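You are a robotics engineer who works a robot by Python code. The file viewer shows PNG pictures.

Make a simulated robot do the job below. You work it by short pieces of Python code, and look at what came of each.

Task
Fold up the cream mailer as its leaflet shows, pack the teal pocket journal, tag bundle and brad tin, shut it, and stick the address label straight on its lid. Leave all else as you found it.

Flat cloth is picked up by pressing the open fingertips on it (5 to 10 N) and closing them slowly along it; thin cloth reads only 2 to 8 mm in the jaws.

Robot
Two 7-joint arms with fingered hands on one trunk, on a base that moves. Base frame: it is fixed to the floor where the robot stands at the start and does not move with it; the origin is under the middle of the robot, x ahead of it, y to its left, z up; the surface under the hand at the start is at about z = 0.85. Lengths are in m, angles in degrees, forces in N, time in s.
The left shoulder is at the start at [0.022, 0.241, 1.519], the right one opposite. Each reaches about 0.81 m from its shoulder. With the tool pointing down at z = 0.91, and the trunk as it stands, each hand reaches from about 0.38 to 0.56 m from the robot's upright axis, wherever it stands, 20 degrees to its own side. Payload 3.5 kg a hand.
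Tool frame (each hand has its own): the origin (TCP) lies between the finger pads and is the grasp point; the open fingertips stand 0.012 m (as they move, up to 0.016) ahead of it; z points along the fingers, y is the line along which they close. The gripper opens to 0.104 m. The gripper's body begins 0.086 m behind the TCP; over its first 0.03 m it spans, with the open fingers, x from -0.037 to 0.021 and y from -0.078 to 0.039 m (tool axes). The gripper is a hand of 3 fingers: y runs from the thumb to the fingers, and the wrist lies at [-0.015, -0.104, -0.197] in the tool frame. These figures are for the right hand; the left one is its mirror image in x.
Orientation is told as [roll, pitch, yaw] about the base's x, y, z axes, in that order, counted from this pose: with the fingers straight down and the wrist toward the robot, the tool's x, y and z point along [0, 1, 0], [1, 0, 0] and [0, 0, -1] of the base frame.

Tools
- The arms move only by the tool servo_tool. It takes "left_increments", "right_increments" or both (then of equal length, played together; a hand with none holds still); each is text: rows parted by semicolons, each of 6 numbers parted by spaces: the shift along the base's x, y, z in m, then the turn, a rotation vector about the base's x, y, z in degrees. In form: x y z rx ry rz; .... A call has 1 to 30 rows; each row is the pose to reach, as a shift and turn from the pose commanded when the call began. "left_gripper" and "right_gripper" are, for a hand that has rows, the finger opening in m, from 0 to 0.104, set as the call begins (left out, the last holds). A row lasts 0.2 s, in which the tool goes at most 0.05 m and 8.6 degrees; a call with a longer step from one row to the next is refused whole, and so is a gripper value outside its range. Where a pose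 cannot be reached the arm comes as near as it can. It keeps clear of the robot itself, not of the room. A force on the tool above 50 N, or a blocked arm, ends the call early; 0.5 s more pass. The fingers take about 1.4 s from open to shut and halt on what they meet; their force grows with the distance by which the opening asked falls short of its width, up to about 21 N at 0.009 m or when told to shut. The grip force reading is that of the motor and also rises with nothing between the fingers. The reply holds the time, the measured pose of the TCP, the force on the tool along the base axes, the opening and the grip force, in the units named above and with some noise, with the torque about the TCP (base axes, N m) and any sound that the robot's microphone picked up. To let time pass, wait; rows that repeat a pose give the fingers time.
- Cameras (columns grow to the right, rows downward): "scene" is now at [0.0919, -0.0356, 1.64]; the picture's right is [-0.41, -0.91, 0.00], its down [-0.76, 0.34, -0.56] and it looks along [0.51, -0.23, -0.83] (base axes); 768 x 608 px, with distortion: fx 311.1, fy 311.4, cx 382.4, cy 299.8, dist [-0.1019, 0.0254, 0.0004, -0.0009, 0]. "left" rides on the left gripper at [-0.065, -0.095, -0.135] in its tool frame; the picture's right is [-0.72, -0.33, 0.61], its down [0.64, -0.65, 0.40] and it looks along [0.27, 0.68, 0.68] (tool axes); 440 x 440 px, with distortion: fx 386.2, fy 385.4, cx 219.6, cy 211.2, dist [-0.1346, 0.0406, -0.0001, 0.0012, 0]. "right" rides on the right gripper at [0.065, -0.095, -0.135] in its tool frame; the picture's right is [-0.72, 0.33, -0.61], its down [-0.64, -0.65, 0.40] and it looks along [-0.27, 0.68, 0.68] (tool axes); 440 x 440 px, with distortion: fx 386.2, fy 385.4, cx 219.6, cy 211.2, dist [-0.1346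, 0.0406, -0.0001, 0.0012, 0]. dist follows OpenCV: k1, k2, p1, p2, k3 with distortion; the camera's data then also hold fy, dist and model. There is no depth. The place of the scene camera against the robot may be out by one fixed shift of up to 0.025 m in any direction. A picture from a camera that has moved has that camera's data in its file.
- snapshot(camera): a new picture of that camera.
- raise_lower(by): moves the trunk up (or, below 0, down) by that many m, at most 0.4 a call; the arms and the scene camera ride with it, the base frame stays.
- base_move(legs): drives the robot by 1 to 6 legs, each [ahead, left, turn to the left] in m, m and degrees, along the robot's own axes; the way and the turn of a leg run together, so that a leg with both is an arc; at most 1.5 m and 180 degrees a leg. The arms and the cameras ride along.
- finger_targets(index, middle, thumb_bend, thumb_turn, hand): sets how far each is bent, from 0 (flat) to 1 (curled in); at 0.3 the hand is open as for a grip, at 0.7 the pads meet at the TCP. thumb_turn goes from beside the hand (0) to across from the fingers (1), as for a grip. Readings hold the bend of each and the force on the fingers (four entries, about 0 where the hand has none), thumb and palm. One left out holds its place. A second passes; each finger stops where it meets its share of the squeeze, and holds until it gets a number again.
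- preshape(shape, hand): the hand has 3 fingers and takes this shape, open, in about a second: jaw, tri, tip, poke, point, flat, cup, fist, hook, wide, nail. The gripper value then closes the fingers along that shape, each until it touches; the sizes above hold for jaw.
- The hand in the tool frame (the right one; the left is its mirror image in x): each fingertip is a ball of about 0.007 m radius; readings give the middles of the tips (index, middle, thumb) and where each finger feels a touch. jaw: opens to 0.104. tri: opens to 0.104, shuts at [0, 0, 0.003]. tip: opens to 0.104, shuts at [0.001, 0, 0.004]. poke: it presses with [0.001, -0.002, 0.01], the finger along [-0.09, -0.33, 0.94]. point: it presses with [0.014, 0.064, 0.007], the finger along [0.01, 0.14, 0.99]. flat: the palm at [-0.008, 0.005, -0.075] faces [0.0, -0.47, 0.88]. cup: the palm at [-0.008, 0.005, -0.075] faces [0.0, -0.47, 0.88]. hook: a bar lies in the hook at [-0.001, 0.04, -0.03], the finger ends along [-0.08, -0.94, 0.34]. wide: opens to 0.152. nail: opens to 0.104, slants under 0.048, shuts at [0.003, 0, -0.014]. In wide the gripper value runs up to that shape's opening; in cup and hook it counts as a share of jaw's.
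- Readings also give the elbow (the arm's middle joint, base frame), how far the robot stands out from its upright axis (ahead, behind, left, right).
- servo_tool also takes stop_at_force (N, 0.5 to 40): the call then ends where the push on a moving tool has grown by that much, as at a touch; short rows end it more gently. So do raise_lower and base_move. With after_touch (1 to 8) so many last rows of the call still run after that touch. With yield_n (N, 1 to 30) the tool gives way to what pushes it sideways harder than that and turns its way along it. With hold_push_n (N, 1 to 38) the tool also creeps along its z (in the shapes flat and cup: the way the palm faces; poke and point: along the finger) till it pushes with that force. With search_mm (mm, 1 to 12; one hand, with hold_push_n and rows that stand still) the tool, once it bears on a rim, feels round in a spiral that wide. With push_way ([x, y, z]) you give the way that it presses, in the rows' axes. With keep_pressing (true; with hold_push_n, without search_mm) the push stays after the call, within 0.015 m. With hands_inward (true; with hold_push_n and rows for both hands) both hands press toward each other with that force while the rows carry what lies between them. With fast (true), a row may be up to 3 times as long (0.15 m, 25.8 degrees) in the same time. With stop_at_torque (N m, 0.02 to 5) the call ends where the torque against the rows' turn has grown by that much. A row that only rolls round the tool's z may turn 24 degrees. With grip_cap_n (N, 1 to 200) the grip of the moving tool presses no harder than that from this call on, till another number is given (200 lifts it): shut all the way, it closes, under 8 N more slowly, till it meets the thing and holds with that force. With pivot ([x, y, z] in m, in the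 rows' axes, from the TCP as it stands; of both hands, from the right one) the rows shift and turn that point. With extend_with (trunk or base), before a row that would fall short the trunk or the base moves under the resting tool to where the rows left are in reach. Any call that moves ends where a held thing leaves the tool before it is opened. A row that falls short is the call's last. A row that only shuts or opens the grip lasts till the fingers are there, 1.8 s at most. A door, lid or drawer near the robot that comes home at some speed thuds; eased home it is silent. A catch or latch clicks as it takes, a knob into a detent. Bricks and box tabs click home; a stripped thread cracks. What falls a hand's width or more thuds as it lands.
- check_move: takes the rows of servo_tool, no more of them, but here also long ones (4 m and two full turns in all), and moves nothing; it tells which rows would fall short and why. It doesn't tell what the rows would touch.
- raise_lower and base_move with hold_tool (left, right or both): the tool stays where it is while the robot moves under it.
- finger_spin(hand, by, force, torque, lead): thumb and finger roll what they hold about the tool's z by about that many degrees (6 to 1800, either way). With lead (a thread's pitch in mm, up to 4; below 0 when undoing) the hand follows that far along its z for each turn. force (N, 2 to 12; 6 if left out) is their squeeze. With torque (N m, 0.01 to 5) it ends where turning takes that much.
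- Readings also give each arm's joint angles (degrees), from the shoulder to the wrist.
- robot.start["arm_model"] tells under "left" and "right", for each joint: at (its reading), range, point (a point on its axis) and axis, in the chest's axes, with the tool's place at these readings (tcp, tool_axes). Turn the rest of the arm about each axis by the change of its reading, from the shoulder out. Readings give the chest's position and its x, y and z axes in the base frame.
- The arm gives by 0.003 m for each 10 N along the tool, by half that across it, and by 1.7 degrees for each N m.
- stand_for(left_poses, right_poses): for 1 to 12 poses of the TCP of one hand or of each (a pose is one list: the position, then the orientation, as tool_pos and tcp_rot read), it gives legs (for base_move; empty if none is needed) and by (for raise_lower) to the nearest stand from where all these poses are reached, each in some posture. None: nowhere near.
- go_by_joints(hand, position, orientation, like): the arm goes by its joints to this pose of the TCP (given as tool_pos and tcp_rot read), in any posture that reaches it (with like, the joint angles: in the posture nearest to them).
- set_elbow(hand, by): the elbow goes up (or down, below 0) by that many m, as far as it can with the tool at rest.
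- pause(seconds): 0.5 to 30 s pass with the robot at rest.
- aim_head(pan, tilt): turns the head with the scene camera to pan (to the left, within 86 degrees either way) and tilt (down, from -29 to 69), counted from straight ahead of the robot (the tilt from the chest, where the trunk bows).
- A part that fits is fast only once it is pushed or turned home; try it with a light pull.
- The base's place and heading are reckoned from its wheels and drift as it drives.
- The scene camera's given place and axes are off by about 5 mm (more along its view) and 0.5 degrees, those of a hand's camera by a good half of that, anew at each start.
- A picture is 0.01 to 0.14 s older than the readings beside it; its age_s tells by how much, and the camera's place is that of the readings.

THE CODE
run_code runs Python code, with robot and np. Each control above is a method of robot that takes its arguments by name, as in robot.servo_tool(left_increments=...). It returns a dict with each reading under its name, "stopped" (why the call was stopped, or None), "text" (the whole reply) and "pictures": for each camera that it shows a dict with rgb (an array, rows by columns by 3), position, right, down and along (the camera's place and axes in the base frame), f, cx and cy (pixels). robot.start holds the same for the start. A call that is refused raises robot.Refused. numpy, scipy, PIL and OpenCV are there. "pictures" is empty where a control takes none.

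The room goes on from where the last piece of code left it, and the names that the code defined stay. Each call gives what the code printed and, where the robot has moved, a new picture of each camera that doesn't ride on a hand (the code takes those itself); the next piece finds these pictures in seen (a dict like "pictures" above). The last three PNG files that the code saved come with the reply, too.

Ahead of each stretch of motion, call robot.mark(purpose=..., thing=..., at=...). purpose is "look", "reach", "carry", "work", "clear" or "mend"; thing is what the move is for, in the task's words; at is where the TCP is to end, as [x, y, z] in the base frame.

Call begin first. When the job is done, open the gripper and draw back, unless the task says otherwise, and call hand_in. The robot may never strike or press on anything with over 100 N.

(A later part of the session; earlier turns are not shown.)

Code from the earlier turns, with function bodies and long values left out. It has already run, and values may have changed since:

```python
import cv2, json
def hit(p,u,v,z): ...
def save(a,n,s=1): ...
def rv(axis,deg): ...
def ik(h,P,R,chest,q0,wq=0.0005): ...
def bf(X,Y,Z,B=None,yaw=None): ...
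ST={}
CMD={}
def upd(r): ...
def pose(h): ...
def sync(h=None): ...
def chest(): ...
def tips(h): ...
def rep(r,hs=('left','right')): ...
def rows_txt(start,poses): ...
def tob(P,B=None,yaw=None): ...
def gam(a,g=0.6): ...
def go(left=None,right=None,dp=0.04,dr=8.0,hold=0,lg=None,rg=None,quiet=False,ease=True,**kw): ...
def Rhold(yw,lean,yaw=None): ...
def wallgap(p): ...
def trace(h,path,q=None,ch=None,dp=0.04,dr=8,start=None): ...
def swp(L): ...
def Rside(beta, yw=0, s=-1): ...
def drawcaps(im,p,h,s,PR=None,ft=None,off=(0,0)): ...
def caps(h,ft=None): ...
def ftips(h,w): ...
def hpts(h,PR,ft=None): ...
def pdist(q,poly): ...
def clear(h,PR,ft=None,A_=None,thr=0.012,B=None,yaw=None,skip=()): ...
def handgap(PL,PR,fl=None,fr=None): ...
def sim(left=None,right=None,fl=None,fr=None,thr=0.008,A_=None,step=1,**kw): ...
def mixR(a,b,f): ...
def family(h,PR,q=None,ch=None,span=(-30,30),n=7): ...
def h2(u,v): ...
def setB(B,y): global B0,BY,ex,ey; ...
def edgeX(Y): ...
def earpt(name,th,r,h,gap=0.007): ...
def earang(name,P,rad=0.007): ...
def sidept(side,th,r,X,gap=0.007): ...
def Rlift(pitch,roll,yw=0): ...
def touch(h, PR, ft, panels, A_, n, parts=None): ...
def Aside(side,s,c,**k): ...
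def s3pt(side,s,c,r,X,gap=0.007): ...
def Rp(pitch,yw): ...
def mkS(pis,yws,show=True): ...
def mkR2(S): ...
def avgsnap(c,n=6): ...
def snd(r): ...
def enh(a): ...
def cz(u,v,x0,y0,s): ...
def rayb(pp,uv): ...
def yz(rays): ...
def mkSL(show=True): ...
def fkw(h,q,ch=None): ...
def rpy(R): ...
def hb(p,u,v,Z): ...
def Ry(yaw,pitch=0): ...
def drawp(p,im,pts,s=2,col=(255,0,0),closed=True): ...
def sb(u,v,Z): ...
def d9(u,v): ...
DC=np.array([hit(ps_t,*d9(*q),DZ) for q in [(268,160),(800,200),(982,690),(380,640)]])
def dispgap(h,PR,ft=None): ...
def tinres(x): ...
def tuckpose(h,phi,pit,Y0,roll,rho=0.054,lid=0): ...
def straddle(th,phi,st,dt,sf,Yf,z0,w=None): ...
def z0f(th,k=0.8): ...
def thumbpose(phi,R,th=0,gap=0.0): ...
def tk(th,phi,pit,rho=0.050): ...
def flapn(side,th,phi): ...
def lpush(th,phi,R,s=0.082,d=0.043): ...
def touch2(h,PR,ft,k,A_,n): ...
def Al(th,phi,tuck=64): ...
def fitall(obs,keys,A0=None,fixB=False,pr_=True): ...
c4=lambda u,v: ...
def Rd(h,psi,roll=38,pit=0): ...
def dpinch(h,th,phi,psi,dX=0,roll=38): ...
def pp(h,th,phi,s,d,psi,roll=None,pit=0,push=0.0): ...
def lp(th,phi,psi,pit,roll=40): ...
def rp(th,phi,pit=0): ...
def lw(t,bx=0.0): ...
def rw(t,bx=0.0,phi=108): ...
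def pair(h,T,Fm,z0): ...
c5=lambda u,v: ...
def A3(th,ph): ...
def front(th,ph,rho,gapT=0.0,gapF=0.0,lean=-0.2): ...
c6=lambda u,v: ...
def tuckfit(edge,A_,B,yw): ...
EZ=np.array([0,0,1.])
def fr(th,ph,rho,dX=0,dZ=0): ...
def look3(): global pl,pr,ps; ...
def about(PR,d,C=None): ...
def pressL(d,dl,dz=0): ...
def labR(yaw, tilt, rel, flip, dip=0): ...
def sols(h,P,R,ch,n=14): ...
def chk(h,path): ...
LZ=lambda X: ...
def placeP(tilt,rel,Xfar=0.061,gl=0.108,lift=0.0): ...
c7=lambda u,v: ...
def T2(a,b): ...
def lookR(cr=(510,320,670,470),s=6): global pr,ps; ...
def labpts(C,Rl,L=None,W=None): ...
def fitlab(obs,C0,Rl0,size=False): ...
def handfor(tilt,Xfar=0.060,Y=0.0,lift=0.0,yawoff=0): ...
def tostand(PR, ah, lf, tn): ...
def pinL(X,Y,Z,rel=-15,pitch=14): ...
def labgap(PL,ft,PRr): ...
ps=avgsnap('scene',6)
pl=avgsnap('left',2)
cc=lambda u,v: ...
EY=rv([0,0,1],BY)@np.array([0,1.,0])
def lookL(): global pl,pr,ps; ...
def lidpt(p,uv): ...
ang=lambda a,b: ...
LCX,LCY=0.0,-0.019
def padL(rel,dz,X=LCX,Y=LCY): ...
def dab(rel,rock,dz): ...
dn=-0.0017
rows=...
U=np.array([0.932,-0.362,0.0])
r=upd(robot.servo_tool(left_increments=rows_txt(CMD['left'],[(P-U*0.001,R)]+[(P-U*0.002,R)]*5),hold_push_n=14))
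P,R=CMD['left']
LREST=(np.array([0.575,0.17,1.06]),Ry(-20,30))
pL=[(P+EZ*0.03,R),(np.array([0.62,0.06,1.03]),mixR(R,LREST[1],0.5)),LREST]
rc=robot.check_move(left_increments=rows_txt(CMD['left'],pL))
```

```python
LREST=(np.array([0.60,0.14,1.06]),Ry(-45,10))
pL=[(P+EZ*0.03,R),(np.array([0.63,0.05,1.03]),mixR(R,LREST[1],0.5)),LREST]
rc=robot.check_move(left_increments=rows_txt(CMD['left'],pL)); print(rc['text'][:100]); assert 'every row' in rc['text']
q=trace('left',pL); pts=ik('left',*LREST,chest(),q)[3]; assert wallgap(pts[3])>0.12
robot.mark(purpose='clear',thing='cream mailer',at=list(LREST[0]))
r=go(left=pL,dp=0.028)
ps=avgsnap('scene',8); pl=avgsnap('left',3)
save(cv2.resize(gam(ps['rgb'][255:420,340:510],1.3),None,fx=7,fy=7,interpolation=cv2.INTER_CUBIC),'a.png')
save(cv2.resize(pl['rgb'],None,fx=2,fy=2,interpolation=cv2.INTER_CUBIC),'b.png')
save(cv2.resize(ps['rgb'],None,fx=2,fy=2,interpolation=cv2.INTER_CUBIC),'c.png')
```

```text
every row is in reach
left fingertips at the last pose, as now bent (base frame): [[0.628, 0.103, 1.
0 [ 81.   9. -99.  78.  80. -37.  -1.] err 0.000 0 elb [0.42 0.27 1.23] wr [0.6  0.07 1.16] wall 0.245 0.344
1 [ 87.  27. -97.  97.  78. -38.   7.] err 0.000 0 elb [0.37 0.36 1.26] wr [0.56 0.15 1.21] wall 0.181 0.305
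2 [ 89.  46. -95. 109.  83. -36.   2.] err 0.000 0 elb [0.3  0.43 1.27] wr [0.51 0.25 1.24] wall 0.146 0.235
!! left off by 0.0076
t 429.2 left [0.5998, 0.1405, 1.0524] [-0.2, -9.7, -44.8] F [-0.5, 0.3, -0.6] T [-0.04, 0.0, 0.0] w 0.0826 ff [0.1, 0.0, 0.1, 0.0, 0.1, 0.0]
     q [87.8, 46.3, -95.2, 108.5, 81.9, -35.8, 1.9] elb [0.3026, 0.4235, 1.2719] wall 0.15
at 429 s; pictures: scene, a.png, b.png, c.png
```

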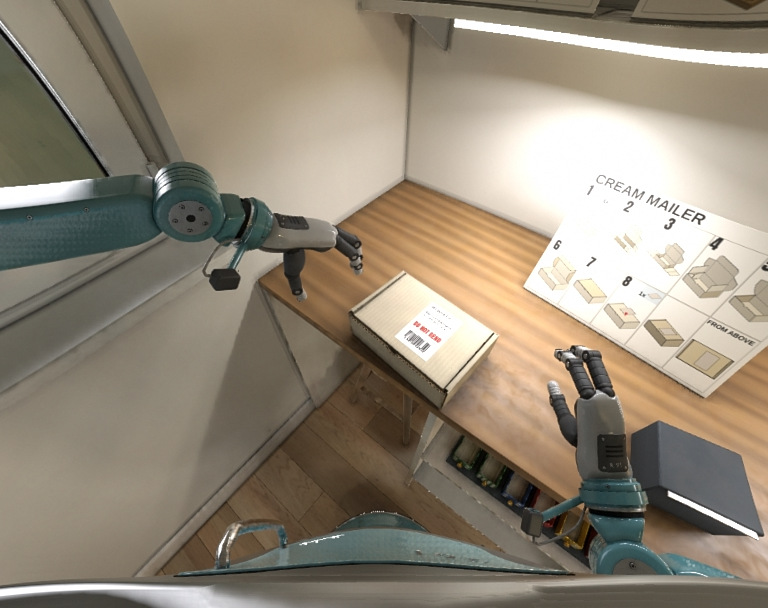

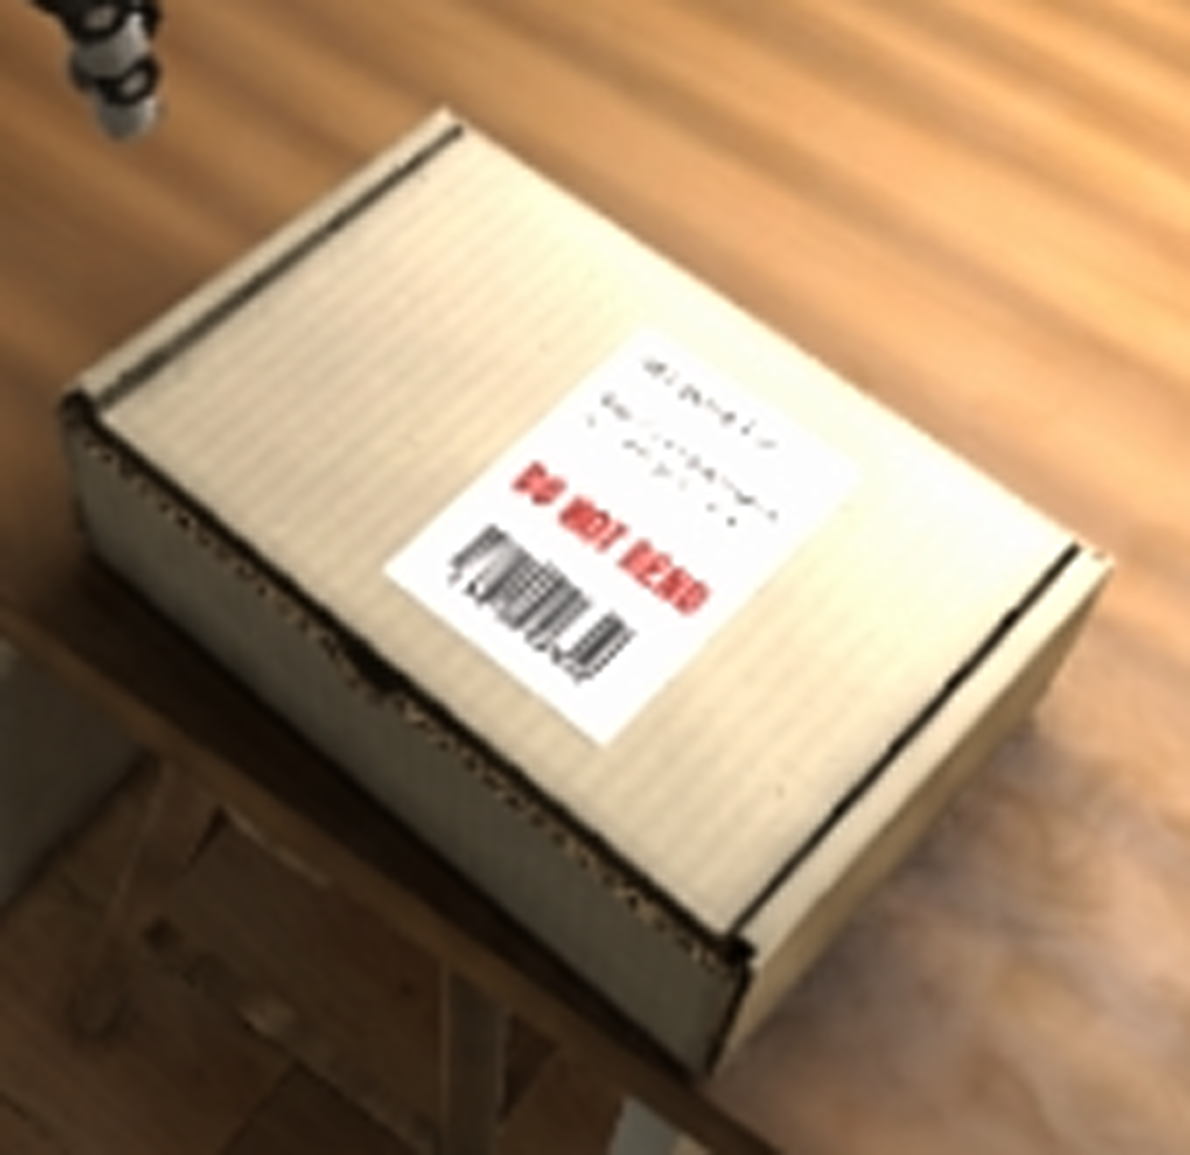

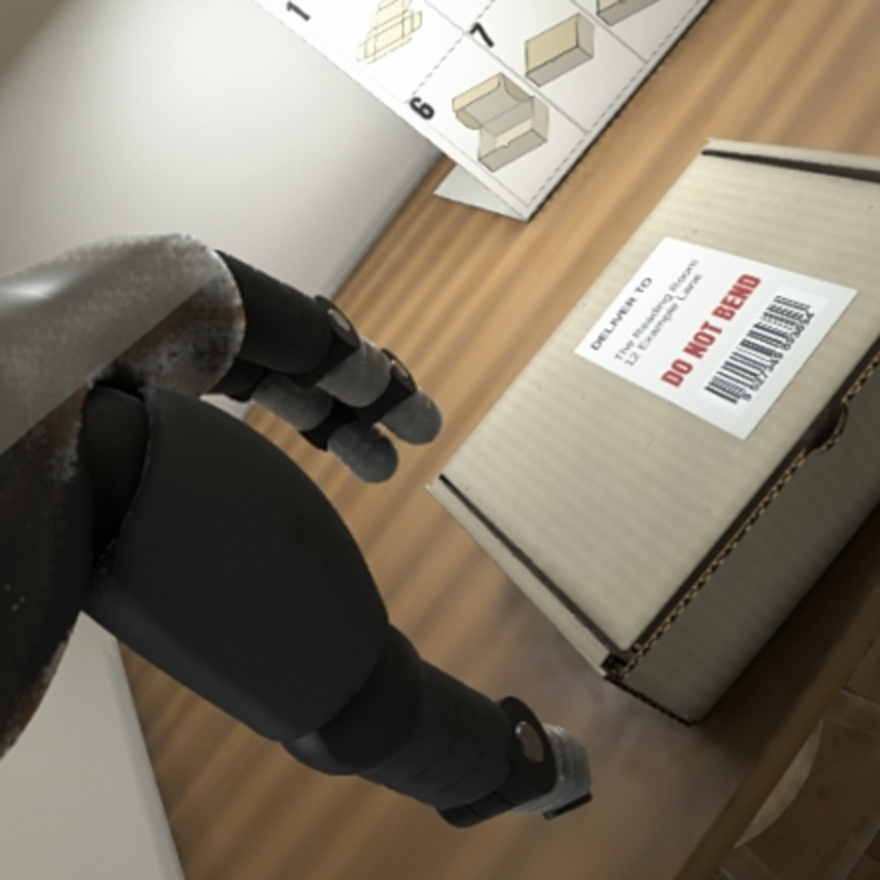

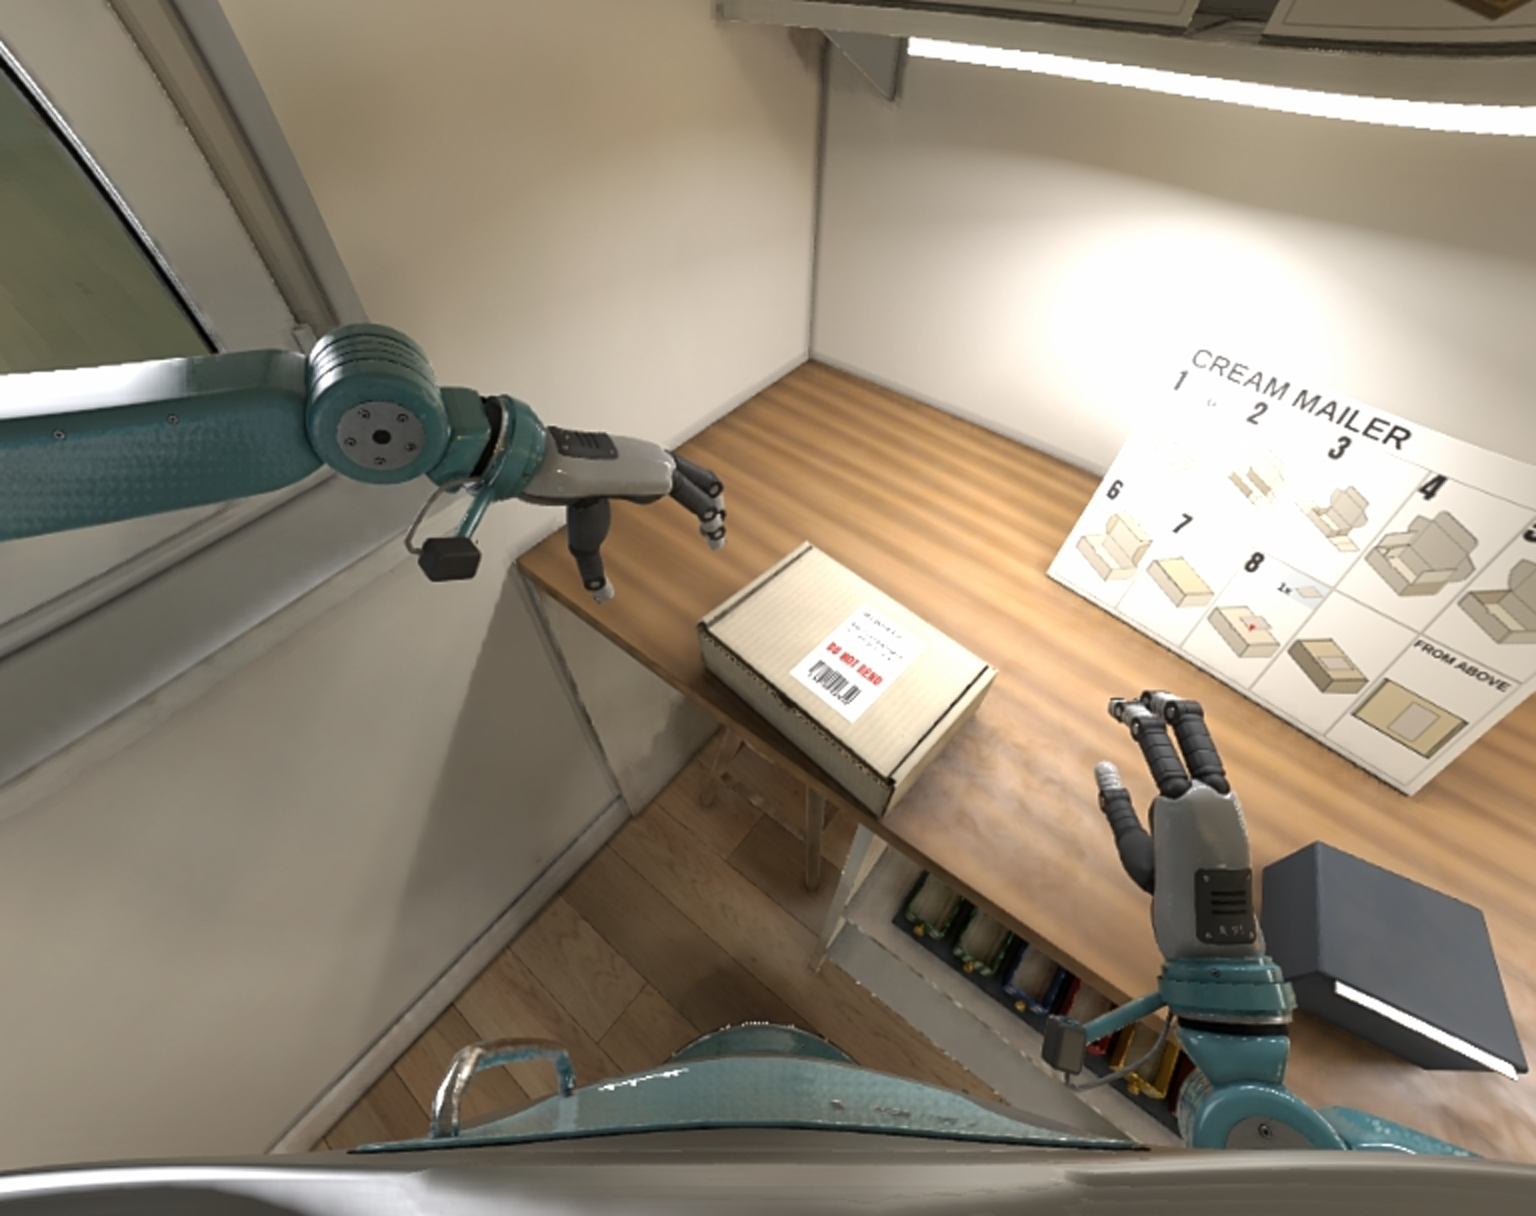

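```python
pts={k:lidpt(pl,h2(*uv)) for k,uv in {'FL':(574,351),'FR':(666,237),'NR':(858,290),'NL':(744,439),'lidBL':(443,476),'lidBR':(703,152),'lidFL':(624,651),'lidF2':(878,340)}.items()}
for k,v in pts.items(): print(k,v.round(4))
print('label sides',ang('NR','FR'),ang('NL','FL'),'ends',round(ang('NR','NL')-90,2),round(ang('FR','FL')-90,2),'| lid left',ang('lidFL','lidBL'),'back',round(ang('lidBR','lidBL')-90,2),'front',round(ang('lidF2','lidFL')-90,2))
print('centre',np.mean([pts[k] for k in ('FL','FR','NR','NL')],0).round(4))
for uv,c in [((1318,841),DC[0]),((1320,972),DC[3]),((1482,910),DC[1])]: print(hit(ps,*cz(*uv,0,0,2),0.923).round(3),c.round(3))
print(ST['left_width'],ST['right_width'],ST['left_finger forces'],ST['right_finger forces'])
```

```text
FL [0.0584 0.0169 0.076 ]
FR [ 0.058  -0.0583  0.0759]
NR [-0.0555 -0.0593  0.0732]
NL [-0.0561  0.0161  0.0732]
lidBL [0.0776 0.1089 0.0764]
lidBR [ 0.0782 -0.1135  0.0764]
lidFL [-0.0744  0.1084  0.0727]
lidF2 [-0.0766 -0.0417  0.0727]
label sides 0.52 0.4 ends 0.43 -0.28 | lid left 0.2 back 0.15 front -0.85
centre [ 0.0012 -0.0211  0.0746]
[ 0.574 -0.431  0.923] [ 0.577 -0.429  0.923]
[ 0.468 -0.406  0.923] [ 0.473 -0.404  0.923]
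[ 0.55  -0.546  0.923] [ 0.554 -0.544  0.923]
0.0826 0.0404 [0.1, 0.0, 0.1, 0.0, 0.1, 0.0] [0.1, 0.0, 0.0, 0.1, 0.0, 0.1]
at 429 s; pictures: none, as the robot has not moved
```

Request:
hand_in()

```text
Handed in.
```

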